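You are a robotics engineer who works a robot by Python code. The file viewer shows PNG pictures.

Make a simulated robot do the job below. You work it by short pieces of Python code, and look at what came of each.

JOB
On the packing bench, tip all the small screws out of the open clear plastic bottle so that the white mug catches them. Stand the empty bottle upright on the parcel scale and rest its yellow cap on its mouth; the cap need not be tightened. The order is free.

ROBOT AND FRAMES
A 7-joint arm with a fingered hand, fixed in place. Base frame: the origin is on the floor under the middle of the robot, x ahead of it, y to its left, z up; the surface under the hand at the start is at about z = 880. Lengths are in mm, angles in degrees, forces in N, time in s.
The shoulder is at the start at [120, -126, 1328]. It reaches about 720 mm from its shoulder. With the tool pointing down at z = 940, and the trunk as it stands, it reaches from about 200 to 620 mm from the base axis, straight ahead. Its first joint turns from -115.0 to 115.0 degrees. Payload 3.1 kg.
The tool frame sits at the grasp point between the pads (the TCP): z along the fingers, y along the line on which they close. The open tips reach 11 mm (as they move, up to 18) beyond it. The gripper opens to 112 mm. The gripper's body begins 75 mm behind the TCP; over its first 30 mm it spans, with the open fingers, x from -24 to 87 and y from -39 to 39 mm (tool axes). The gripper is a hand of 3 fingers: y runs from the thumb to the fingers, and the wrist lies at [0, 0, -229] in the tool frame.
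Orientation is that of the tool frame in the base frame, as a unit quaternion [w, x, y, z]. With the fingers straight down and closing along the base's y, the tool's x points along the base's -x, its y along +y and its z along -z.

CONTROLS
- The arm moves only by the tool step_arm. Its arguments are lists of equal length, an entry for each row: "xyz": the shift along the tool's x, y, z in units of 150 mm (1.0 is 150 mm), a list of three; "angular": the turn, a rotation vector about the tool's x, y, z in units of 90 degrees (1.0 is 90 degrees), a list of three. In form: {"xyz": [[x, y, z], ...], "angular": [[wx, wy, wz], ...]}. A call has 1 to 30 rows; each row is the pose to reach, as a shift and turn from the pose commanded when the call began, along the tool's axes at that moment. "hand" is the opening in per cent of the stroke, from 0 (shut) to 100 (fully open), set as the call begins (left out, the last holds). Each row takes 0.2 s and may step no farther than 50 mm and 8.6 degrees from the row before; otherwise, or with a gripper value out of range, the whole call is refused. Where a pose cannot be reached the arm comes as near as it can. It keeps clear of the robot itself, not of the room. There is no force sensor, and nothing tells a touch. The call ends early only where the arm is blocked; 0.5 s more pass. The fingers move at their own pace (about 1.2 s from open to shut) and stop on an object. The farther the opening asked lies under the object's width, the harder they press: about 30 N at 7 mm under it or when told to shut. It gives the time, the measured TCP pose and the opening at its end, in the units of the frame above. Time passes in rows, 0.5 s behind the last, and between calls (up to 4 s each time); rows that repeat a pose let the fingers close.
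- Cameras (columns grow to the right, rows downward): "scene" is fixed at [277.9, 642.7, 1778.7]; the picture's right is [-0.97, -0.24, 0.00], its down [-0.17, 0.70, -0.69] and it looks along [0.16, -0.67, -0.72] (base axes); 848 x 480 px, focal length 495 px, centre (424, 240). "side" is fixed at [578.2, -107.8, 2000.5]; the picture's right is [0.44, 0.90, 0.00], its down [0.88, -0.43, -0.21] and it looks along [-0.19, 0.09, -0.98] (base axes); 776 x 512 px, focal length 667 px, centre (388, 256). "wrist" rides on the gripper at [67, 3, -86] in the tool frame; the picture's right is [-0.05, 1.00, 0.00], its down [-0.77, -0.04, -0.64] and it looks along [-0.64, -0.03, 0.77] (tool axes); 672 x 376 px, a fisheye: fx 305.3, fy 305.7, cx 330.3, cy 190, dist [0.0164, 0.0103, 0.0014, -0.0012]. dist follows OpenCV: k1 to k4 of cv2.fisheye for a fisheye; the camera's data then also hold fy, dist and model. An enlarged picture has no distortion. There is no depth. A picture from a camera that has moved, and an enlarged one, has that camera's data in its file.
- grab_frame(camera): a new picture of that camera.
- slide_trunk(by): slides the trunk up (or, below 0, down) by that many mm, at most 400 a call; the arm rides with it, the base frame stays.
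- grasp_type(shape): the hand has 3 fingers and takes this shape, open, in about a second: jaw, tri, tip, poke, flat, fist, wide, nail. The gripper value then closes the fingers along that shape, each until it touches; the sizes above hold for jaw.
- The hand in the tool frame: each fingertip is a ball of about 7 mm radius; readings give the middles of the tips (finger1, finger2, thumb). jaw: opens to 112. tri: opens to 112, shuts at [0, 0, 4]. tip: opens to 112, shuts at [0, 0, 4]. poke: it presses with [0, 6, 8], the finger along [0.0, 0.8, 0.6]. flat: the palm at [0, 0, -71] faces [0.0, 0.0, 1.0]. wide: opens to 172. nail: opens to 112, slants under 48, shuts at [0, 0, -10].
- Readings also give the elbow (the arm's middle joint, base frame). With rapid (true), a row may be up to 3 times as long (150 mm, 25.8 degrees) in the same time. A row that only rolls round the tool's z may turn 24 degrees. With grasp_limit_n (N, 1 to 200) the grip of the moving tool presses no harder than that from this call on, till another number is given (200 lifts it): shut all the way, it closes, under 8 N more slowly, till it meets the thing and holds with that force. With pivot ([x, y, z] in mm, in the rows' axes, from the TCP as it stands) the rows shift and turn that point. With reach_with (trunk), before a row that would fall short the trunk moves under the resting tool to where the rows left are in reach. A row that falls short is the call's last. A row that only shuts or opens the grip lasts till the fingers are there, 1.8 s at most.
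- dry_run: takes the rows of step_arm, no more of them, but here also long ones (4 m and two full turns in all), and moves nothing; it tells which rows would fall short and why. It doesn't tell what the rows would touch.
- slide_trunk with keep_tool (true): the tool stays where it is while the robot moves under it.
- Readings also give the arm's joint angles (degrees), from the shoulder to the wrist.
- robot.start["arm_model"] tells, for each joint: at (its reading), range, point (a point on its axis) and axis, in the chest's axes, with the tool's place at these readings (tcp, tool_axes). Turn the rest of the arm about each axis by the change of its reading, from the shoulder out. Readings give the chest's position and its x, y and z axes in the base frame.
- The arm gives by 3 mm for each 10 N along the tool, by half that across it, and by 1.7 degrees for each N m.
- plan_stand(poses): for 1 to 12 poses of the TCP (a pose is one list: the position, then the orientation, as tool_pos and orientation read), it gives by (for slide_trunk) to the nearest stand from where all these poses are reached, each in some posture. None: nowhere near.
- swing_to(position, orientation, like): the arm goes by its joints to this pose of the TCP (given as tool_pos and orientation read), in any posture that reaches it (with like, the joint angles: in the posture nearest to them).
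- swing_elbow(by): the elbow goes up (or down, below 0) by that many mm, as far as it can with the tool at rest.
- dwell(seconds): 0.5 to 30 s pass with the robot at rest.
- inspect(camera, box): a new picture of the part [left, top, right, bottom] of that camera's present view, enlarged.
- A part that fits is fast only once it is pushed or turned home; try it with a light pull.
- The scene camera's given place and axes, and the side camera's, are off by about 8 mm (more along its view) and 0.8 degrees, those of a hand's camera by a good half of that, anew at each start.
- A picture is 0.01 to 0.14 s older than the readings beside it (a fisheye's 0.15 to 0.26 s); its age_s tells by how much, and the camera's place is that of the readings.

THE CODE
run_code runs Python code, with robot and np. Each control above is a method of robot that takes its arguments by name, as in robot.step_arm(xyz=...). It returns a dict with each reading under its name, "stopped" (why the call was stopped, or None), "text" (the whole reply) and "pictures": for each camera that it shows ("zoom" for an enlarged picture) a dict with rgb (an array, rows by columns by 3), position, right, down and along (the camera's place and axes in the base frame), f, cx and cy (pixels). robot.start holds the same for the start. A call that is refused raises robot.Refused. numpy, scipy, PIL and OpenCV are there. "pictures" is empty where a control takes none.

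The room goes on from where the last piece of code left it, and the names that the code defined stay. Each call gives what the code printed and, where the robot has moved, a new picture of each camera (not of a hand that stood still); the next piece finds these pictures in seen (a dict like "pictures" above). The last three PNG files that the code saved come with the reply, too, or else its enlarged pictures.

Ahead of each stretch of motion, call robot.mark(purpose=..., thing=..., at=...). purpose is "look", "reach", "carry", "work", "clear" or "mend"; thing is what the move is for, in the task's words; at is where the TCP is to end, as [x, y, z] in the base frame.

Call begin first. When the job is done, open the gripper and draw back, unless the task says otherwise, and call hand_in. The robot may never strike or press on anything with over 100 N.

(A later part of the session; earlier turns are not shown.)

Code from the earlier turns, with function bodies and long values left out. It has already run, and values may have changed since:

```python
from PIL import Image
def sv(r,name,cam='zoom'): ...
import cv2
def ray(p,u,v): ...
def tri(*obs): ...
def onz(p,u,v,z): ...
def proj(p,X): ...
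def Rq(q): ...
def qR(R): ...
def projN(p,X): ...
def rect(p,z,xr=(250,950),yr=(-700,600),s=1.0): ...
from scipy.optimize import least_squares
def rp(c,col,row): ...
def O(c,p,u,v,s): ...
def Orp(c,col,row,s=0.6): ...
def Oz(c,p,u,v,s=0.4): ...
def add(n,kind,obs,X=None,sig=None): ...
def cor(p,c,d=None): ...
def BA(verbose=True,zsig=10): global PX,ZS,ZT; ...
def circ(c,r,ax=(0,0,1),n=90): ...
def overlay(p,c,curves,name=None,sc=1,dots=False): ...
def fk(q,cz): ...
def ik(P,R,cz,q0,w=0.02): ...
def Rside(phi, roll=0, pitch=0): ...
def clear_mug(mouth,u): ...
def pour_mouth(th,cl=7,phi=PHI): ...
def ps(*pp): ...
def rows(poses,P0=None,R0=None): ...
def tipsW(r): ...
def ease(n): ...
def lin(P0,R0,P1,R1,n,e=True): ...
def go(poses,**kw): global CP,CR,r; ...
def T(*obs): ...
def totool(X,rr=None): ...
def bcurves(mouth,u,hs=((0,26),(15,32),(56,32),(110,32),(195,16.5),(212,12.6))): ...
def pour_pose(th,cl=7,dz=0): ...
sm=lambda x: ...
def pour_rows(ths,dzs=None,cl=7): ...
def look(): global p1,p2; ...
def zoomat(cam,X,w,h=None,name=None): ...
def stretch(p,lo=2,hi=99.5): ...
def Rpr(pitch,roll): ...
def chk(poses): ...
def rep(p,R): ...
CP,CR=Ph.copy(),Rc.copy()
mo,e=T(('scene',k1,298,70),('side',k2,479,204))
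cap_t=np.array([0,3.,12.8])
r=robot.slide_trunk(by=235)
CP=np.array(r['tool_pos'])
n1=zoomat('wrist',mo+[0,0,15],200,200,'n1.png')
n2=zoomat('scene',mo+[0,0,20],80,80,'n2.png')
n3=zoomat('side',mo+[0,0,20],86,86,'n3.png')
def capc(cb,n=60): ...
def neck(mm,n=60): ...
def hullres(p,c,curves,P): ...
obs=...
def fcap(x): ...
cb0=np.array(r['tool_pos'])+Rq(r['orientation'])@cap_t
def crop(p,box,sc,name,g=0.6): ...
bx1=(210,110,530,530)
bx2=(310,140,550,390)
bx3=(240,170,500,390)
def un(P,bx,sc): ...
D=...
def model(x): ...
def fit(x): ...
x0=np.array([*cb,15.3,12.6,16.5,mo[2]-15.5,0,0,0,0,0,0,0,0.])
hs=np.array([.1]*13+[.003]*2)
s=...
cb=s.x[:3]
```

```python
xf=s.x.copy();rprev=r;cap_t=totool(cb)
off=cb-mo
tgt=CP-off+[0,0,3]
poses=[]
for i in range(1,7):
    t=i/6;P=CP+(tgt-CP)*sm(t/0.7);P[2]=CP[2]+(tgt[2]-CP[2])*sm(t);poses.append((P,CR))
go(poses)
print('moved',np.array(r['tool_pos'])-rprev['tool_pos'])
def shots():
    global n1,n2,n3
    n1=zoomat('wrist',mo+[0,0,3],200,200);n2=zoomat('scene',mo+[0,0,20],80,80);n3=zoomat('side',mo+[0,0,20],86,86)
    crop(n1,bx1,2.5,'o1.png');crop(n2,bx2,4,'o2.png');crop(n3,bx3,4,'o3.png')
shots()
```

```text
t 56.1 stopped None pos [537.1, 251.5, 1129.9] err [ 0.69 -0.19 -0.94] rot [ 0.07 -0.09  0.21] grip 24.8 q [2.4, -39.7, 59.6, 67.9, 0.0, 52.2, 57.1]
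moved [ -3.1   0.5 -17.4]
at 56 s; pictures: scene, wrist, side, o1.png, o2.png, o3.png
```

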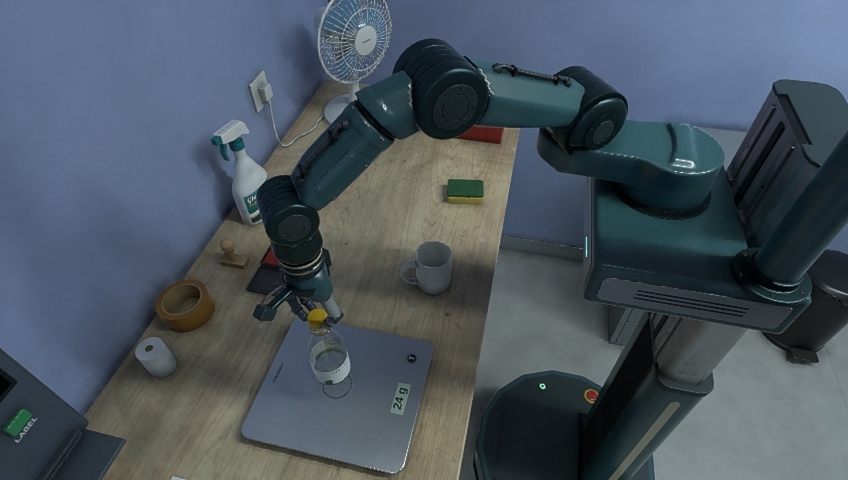

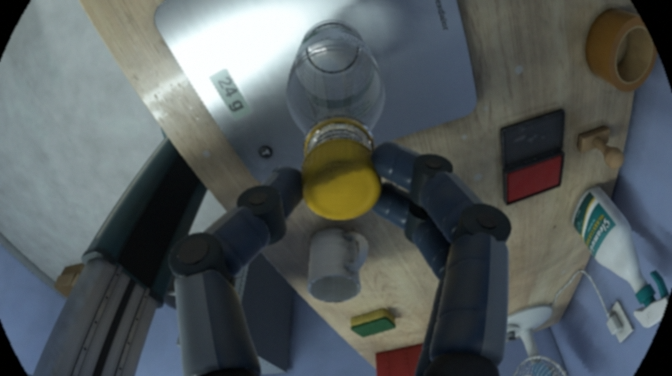

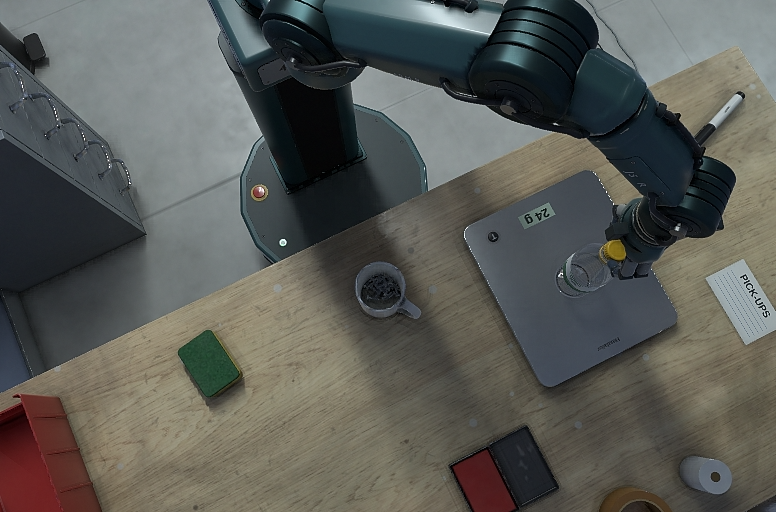

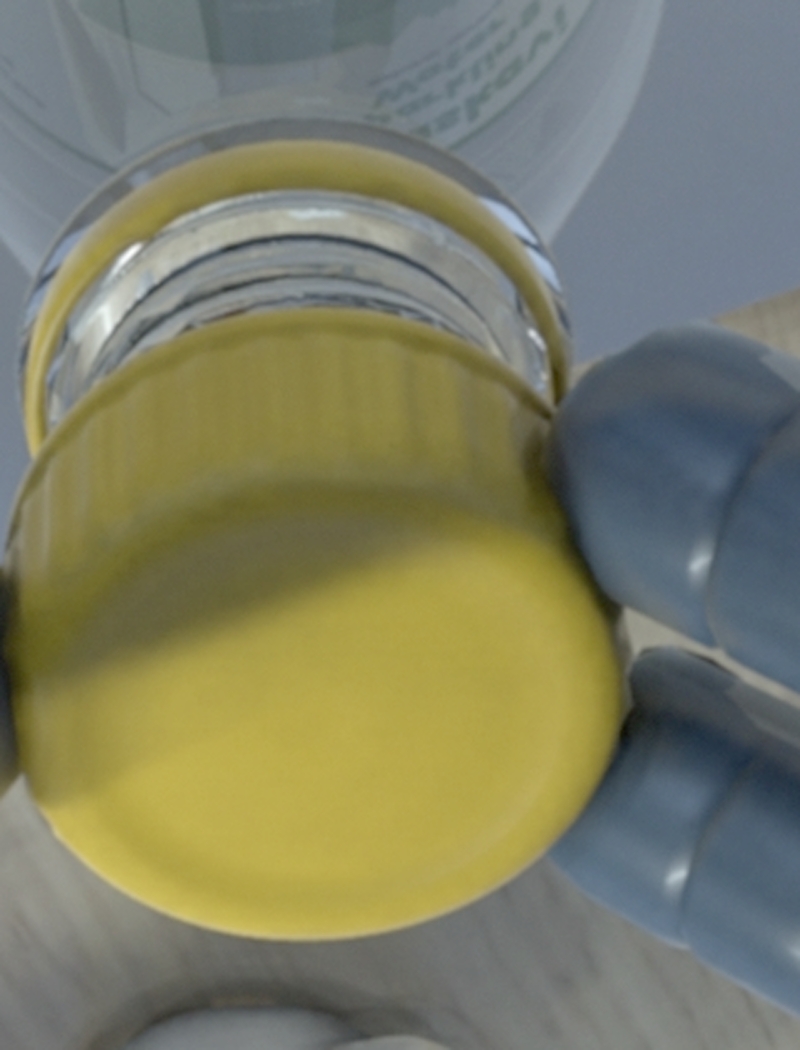

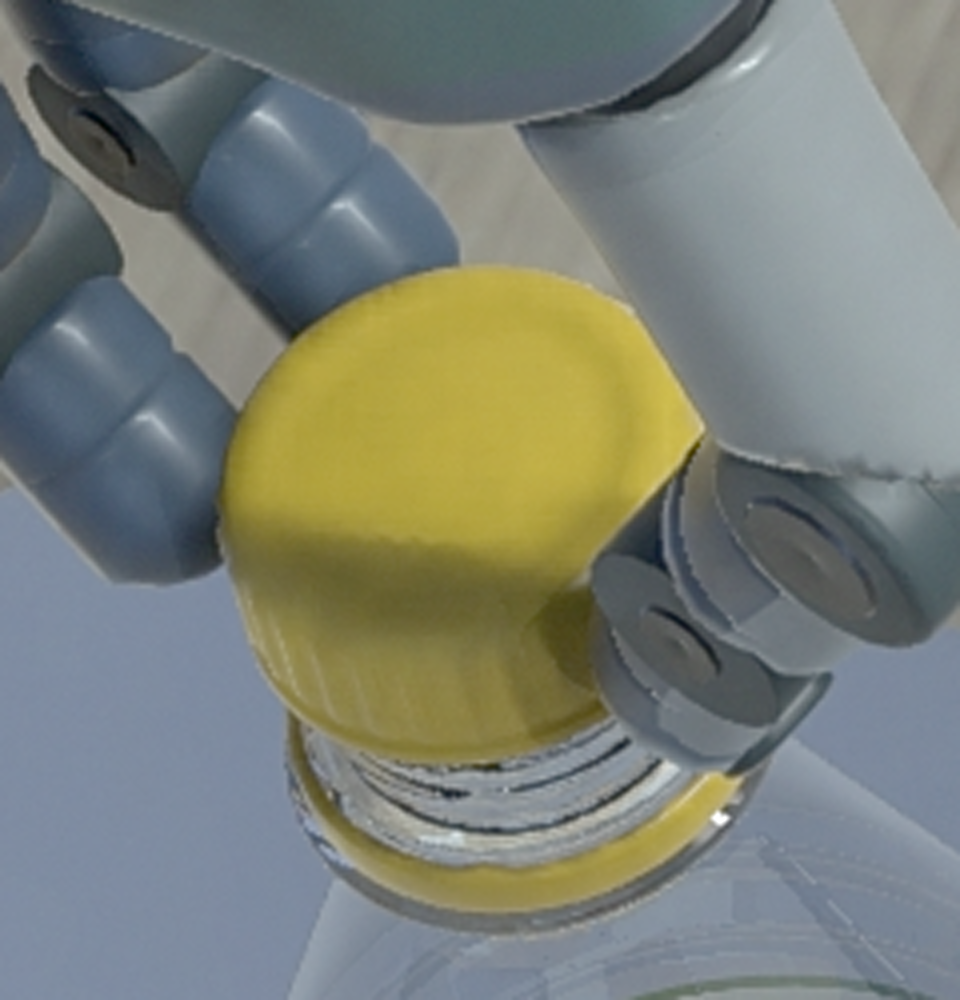

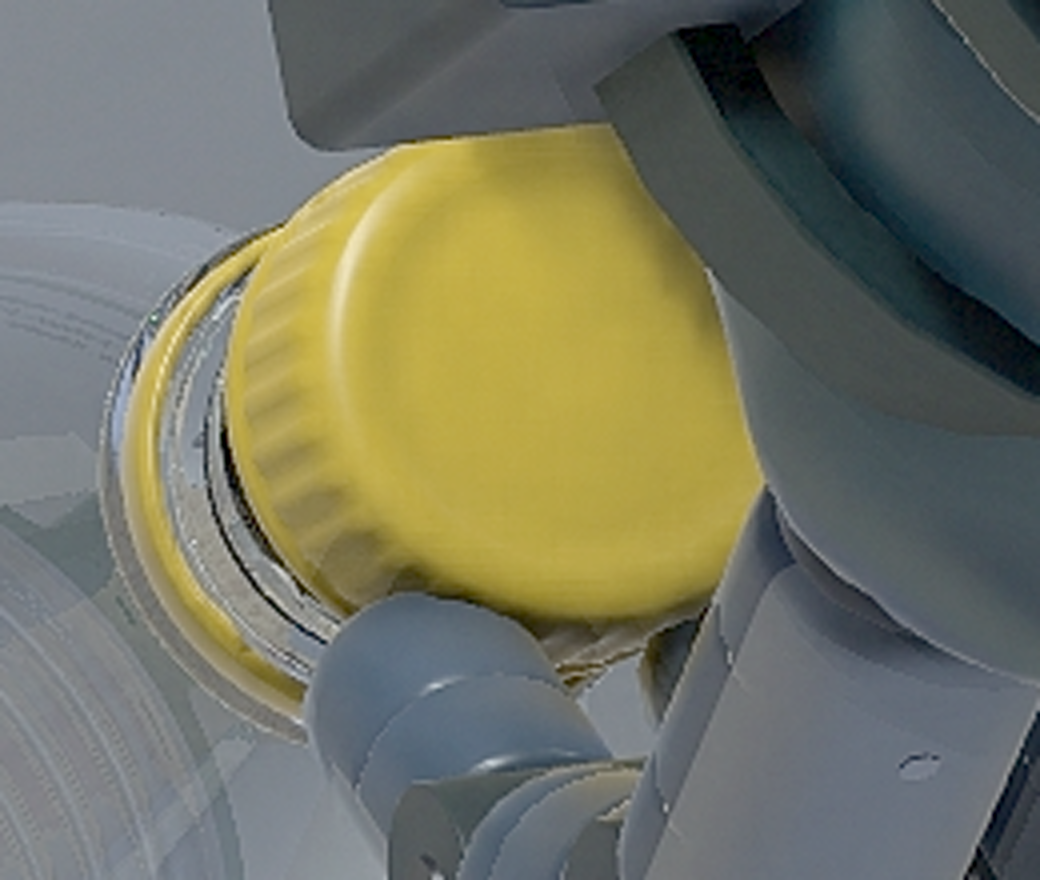

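```python
D0=D
D=[(n1,'wrist',un([(320,308),(170,340),(60,420),(15,510),(28,790),(70,848),(170,912),(310,940),(440,914),(540,857),(627,650),(480,347),(550,403)],bx1,2.5),un([(300,117),(150,155),(55,243),(18,370),(450,157),(535,238),(572,350)],bx1,2.5)),
   (n2,'scene',un([(495,265),(377,286),(277,355),(218,540),(243,637),(279,700),(358,753),(458,765),(548,748),(607,718),(617,298)],bx2,4),D0[1][3]),
   (n3,'side',un([(390,153),(298,212),(243,297),(224,387),(242,487),(288,564),(340,615),(640,654)],bx3,4),D0[2][3][:-1])]
x0=xf.copy();x0[:3]=mo+[0,0,3]
def runfit():
    global s
    s=least_squares(fit,x0,jac=lambda x:np.stack([(fit(x+np.eye(15)[j]*hs[j])-fit(x-np.eye(15)[j]*hs[j]))/(2*hs[j]) for j in range(15)],1))
    print(s.x,'\n',s.fun.round(1));print('offset',s.x[:3]-mo,'tool',totool(s.x[:3]))
runfit()
```

```text
[ 541.92  249.92 1118.16   15.69   12.66   16.31 1098.47    0.12   -0.5    -1.11   -0.76   -0.36   -1.26   -0.01    0.02] 
 [-0.   0.9  0.5  0.8  0.8  0.2  0.1 -0.7  0.5  0.3  1.3 -0.8 -0.1 -0.5 -0.5  0.2  0.4  0.2  1.1  0.6  0.  -0.1  0.3  0.3 -1.  -1.  -1.2  0.2 -0.1
  0.4 -2.  -0.8 -0.3  0.3 -0.6  0.8  0.9 -1.9  0.8 -1.2 -0.2 -0.5 -0.3  0.7  1.   0.3  0.5 -0.3  0.9 -0.1 -0.4 -0.3  0.1 -0.2 -1.6 -1.1 -0.5 -1.8
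  0.1 -1.5 -0.3  0.8]
offset [0.26 0.24 2.67] tool [ 0.12  5.06 11.74]
at 56 s; pictures: none, as the robot has not moved
```

```python
go(lin(CP,CR,CP+[-0.2,-0.2,-7],CR,5))
def disp(name='d.png'):
    z=robot.inspect(camera='scene',box=[290,290,430,425])['pictures']['zoom'];Image.fromarray(z['rgb']).save(name);return z
shots();disp();crop(n1,(170,110,530,530),2,'o1.png');crop(n2,bx2,3,'o2.png')
```

```text
t 57.4 stopped None pos [538.2, 251.2, 1124.6] err [ 1.99 -0.29  0.76] rot [ 0.07 -0.09  0.21] grip 24.8 q [2.5, -39.7, 60.4, 68.1, 0.0, 51.3, 57.0]
at 57 s; pictures: scene, wrist, side, d.png, o1.png, o2.png
```

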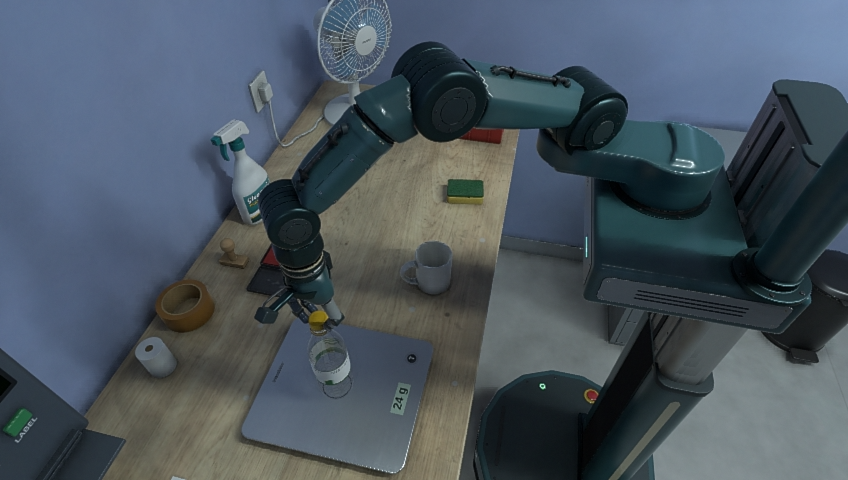

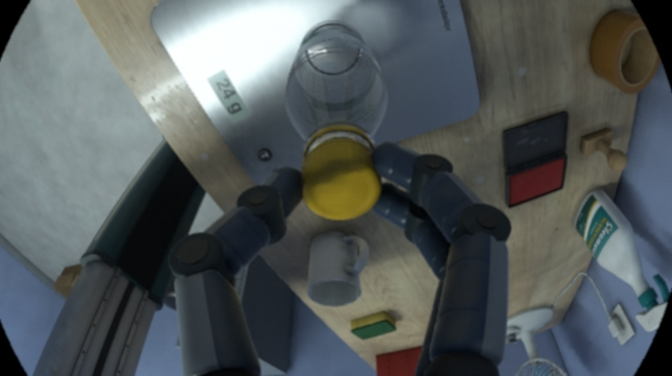

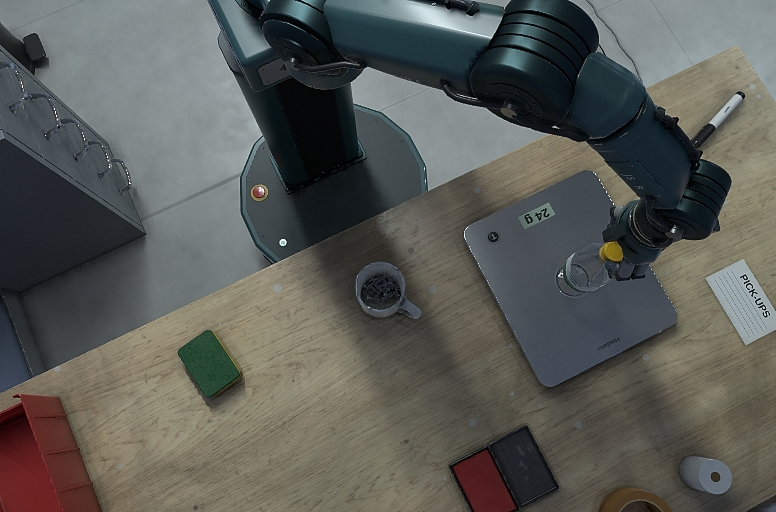

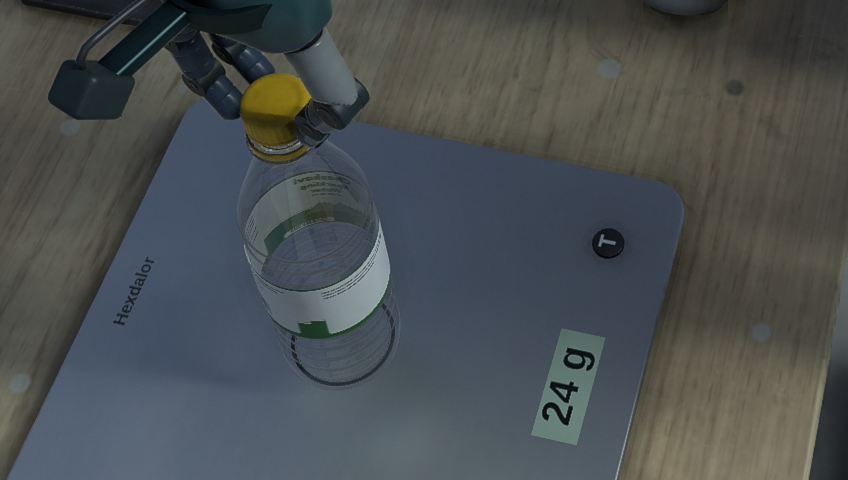

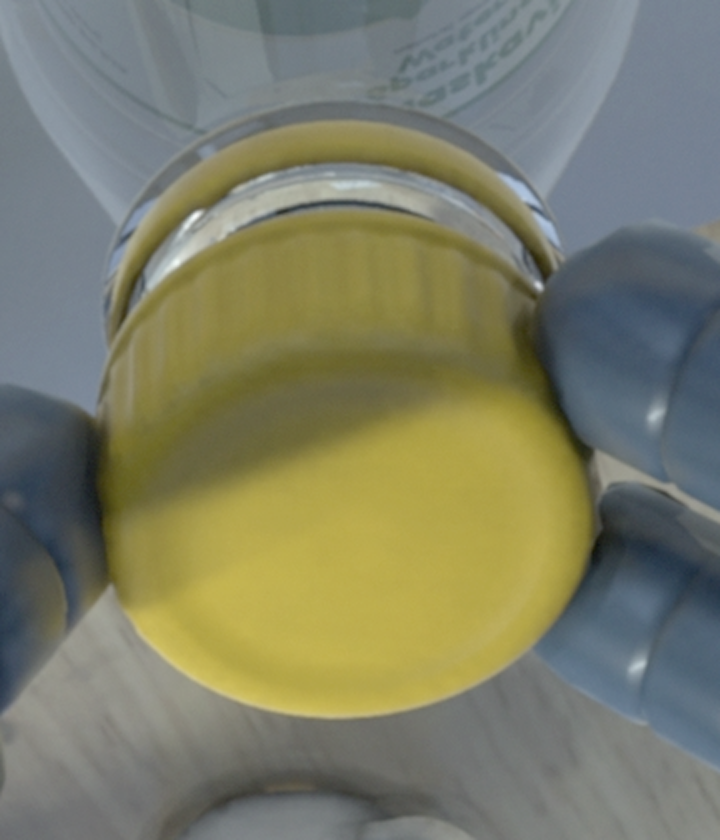

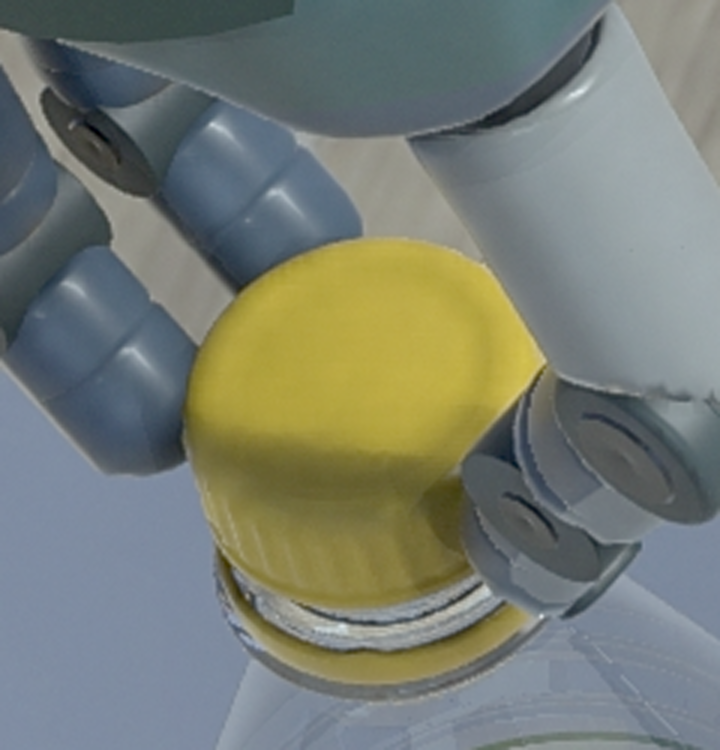

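```python
go(lin(CP,CR,CP+[0,0,-3.5],CR,3))
shots();disp();crop(n1,(170,110,530,530),2,'o1.png');crop(n2,bx2,3,'o2.png')
```

```text
t 58.4 stopped None pos [536.6, 250.9, 1120.6] err [ 0.39 -0.59  0.26] rot [ 0.07 -0.09  0.21] grip 24.9 q [2.4, -39.6, 60.9, 67.9, 0.0, 50.9, 57.0]
at 58 s; pictures: scene, wrist, side, d.png, o1.png, o2.png
```

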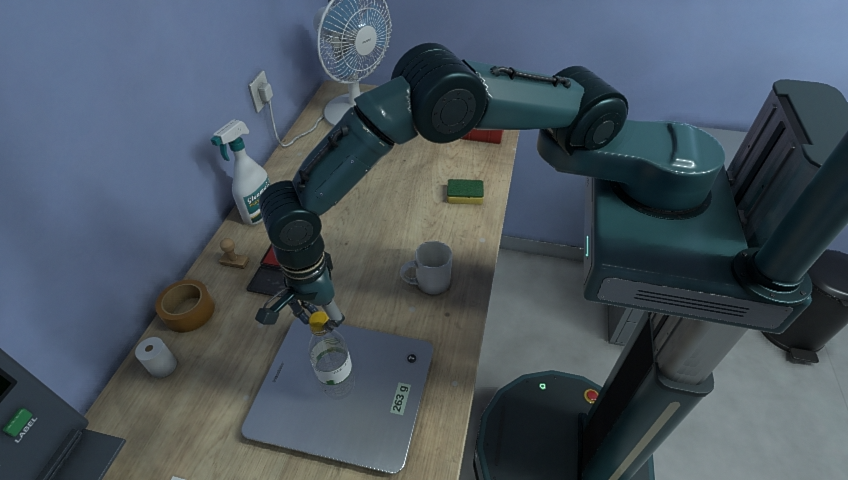

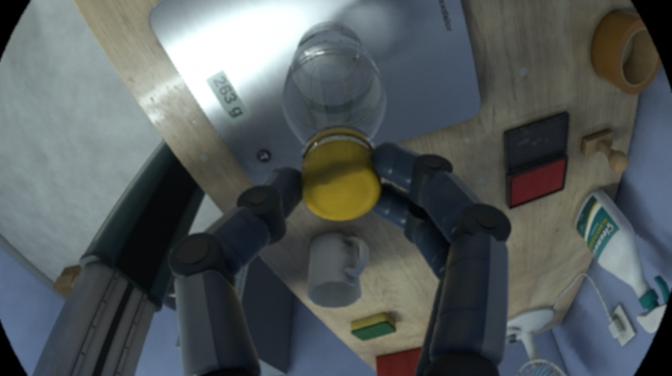

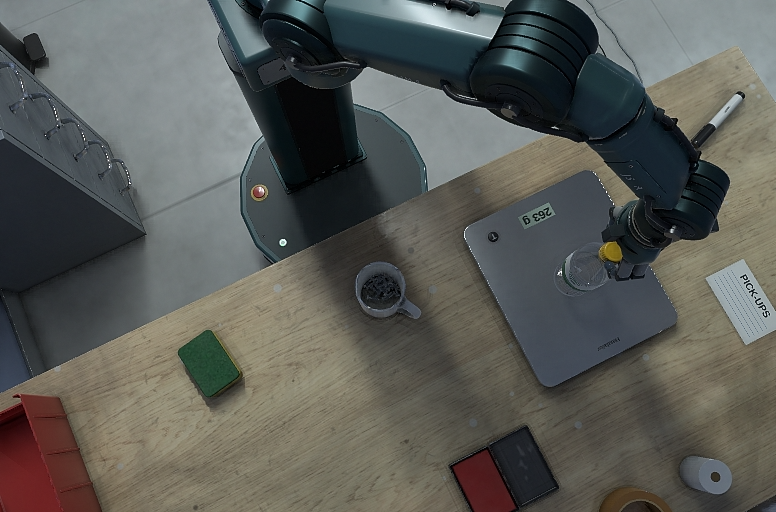

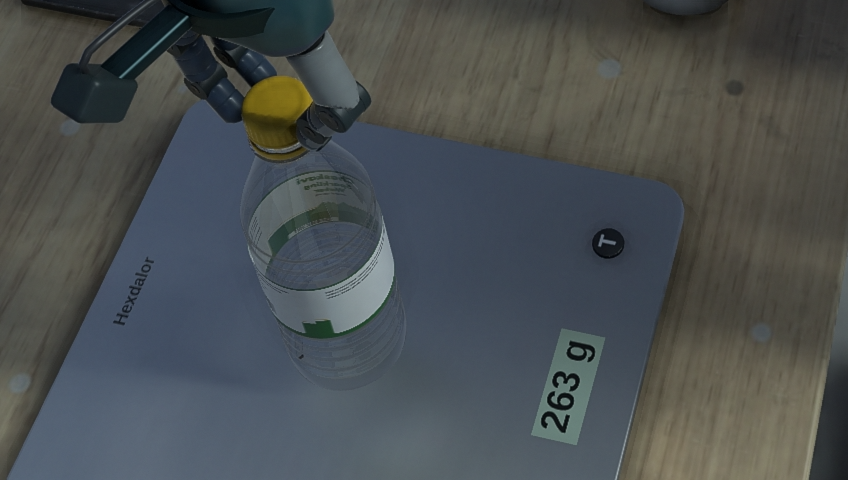

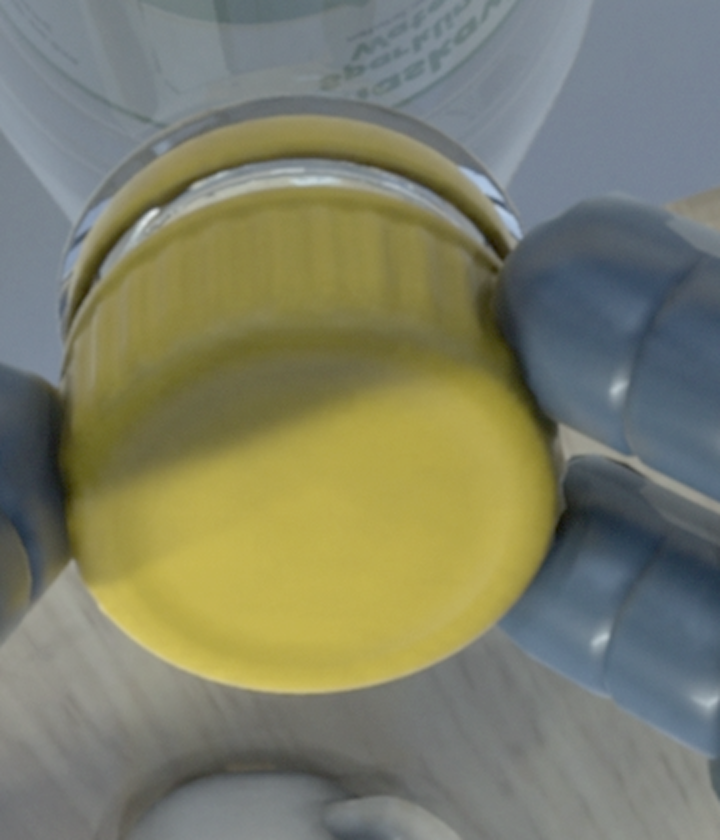

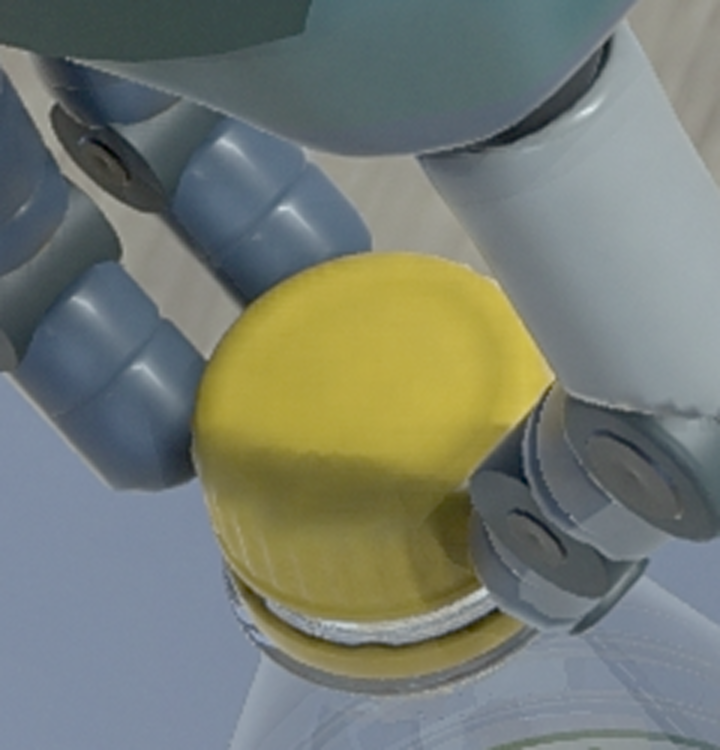

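```python
Pend=CP+[-70,-50,110]
robot.mark(purpose='clear',thing='yellow cap on the bottle',at=[float(v) for v in Pend])
go([(CP,CR)],hand=60)
assert r['grip_width']>55
z=disp('d0.png')
N=9;poses=[]
for i in range(1,N+1):
    t=i/N;P=CP+(Pend-CP)*sm((t-.35)/.65);P[2]=CP[2]+(Pend[2]-CP[2])*sm(t);poses.append((P,CR))
d=robot.dry_run(**rows(poses));print(d['text']);assert 'every row' in d['text']
go(poses,hand=100)
disp();f2=zoomat('scene',mo,80,80);crop(f2,(250,100,600,400),3,'o2.png');f1=zoomat('wrist',mo-[0,0,40],150,150,'o1.png')
```

```text
t 59.8 stopped None pos [538.1, 251.5, 1120.4] err [1.89 0.01 0.06] rot [ 0.07 -0.09  0.21] grip 65.6 q [2.3, -39.4, 61.1, 67.8, 0.0, 50.9, 56.9]
every row is in reach
fingertips at the last pose, as now bent (base frame): [[508.0, 197.0, 1225.0], [501.0, 178.0, 1226.0], [428.0, 215.0, 1226.0]]
t 62.2 stopped None pos [467.2, 201.7, 1229.0] err [ 0.99  0.21 -1.34] rot [ 0.07 -0.09  0.21] grip 112.0 q [16.6, -58.0, 32.9, 92.3, 0.0, 54.5, 61.3]
at 62 s; pictures: scene, wrist, side, d.png, o2.png, o1.png
```

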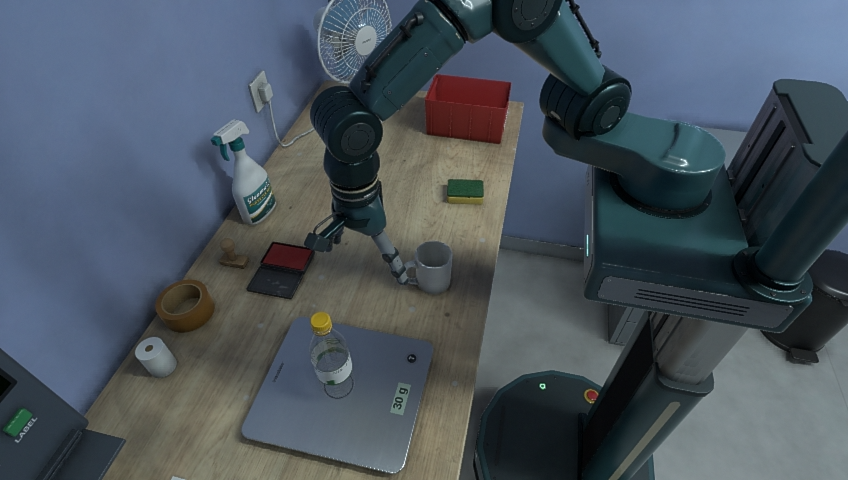

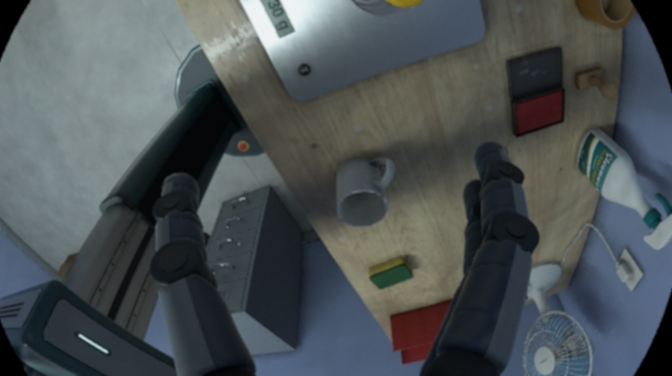

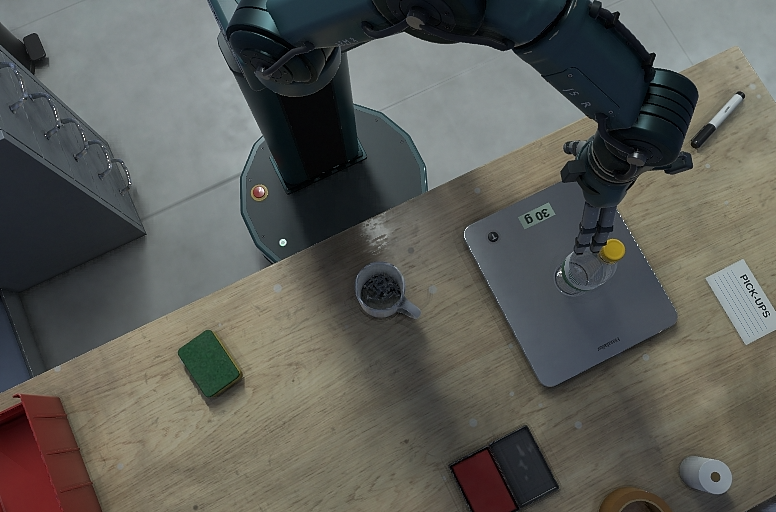

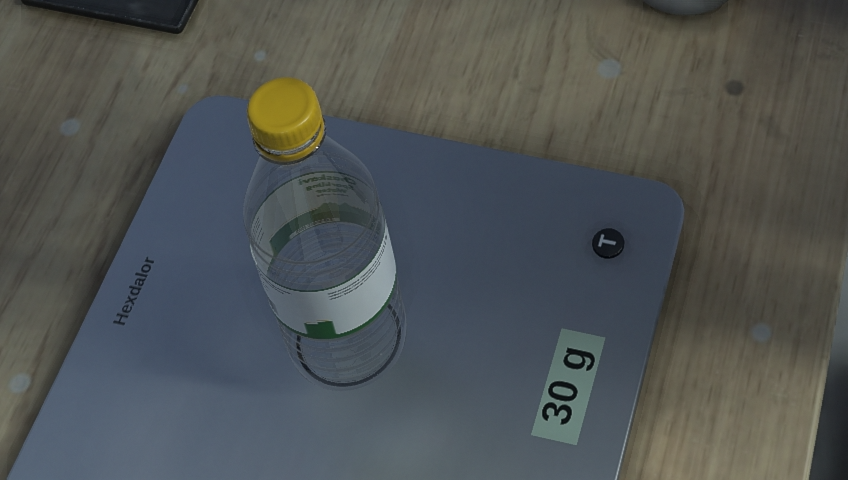

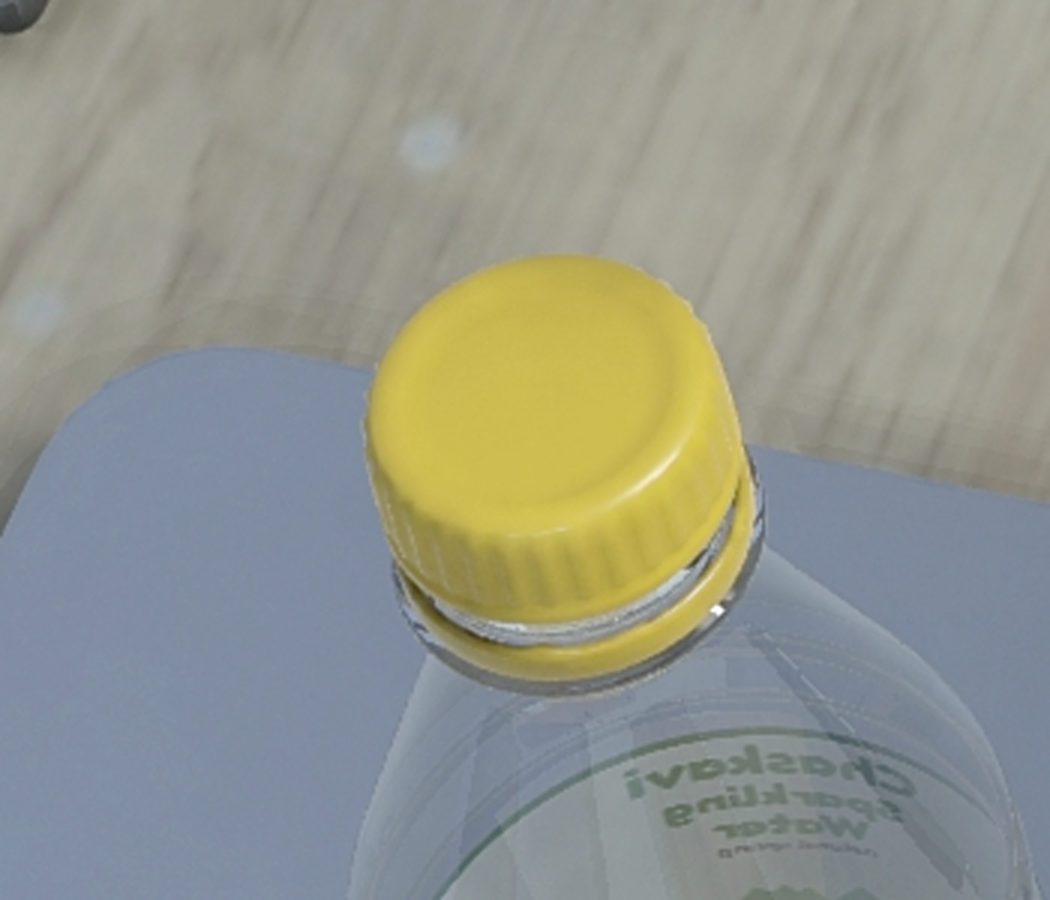

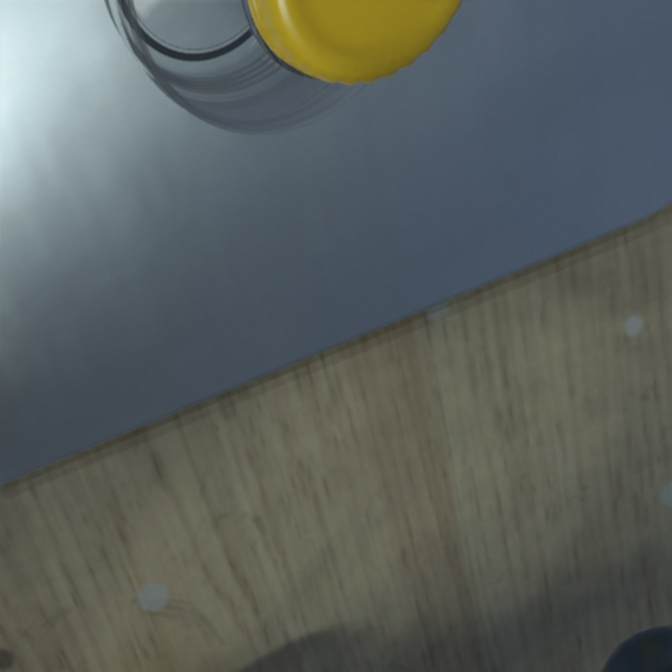

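```python
sv(robot.inspect(camera='side',box=[340,250,440,335]),'v1.png')
sv(robot.inspect(camera='side',box=[240,190,540,460]),'v2.png')
sv(robot.inspect(camera='scene',box=[320,170,520,340]),'v3.png');
```

```text
at 62 s; pictures: v1.png, v2.png, v3.png
```

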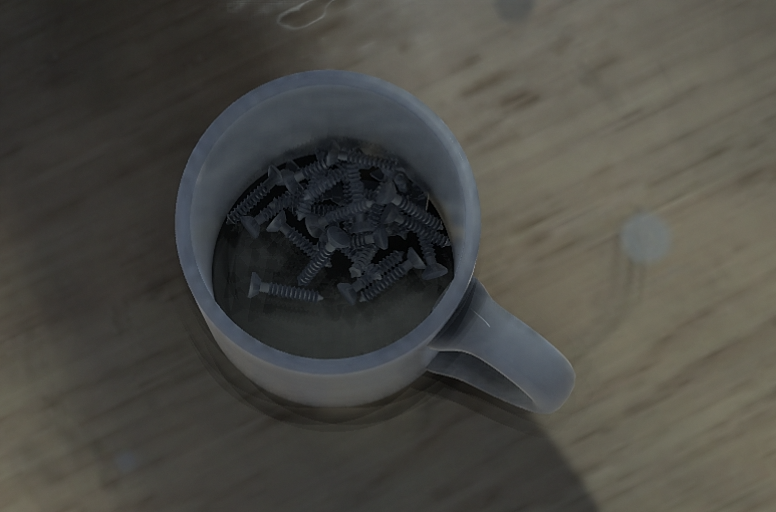

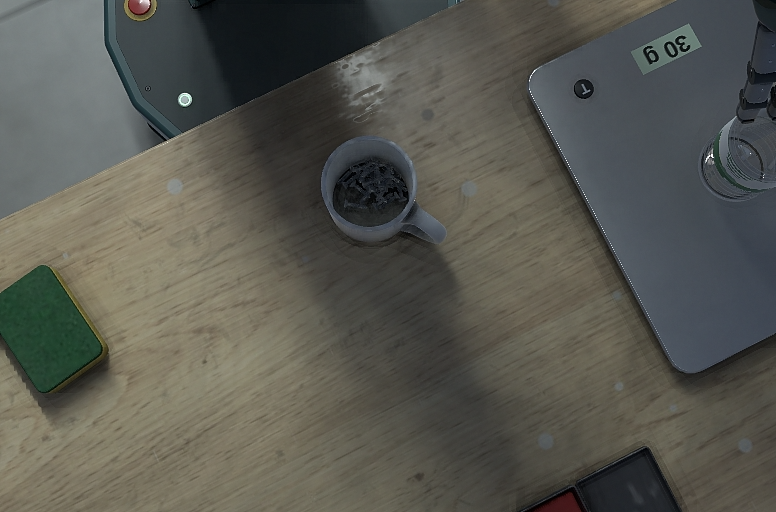

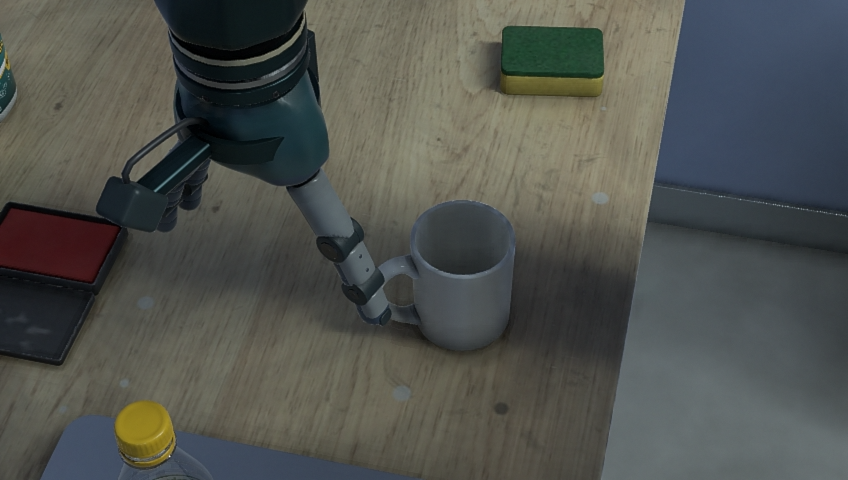

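Request:
hand_in()

```text
Handed in.
```

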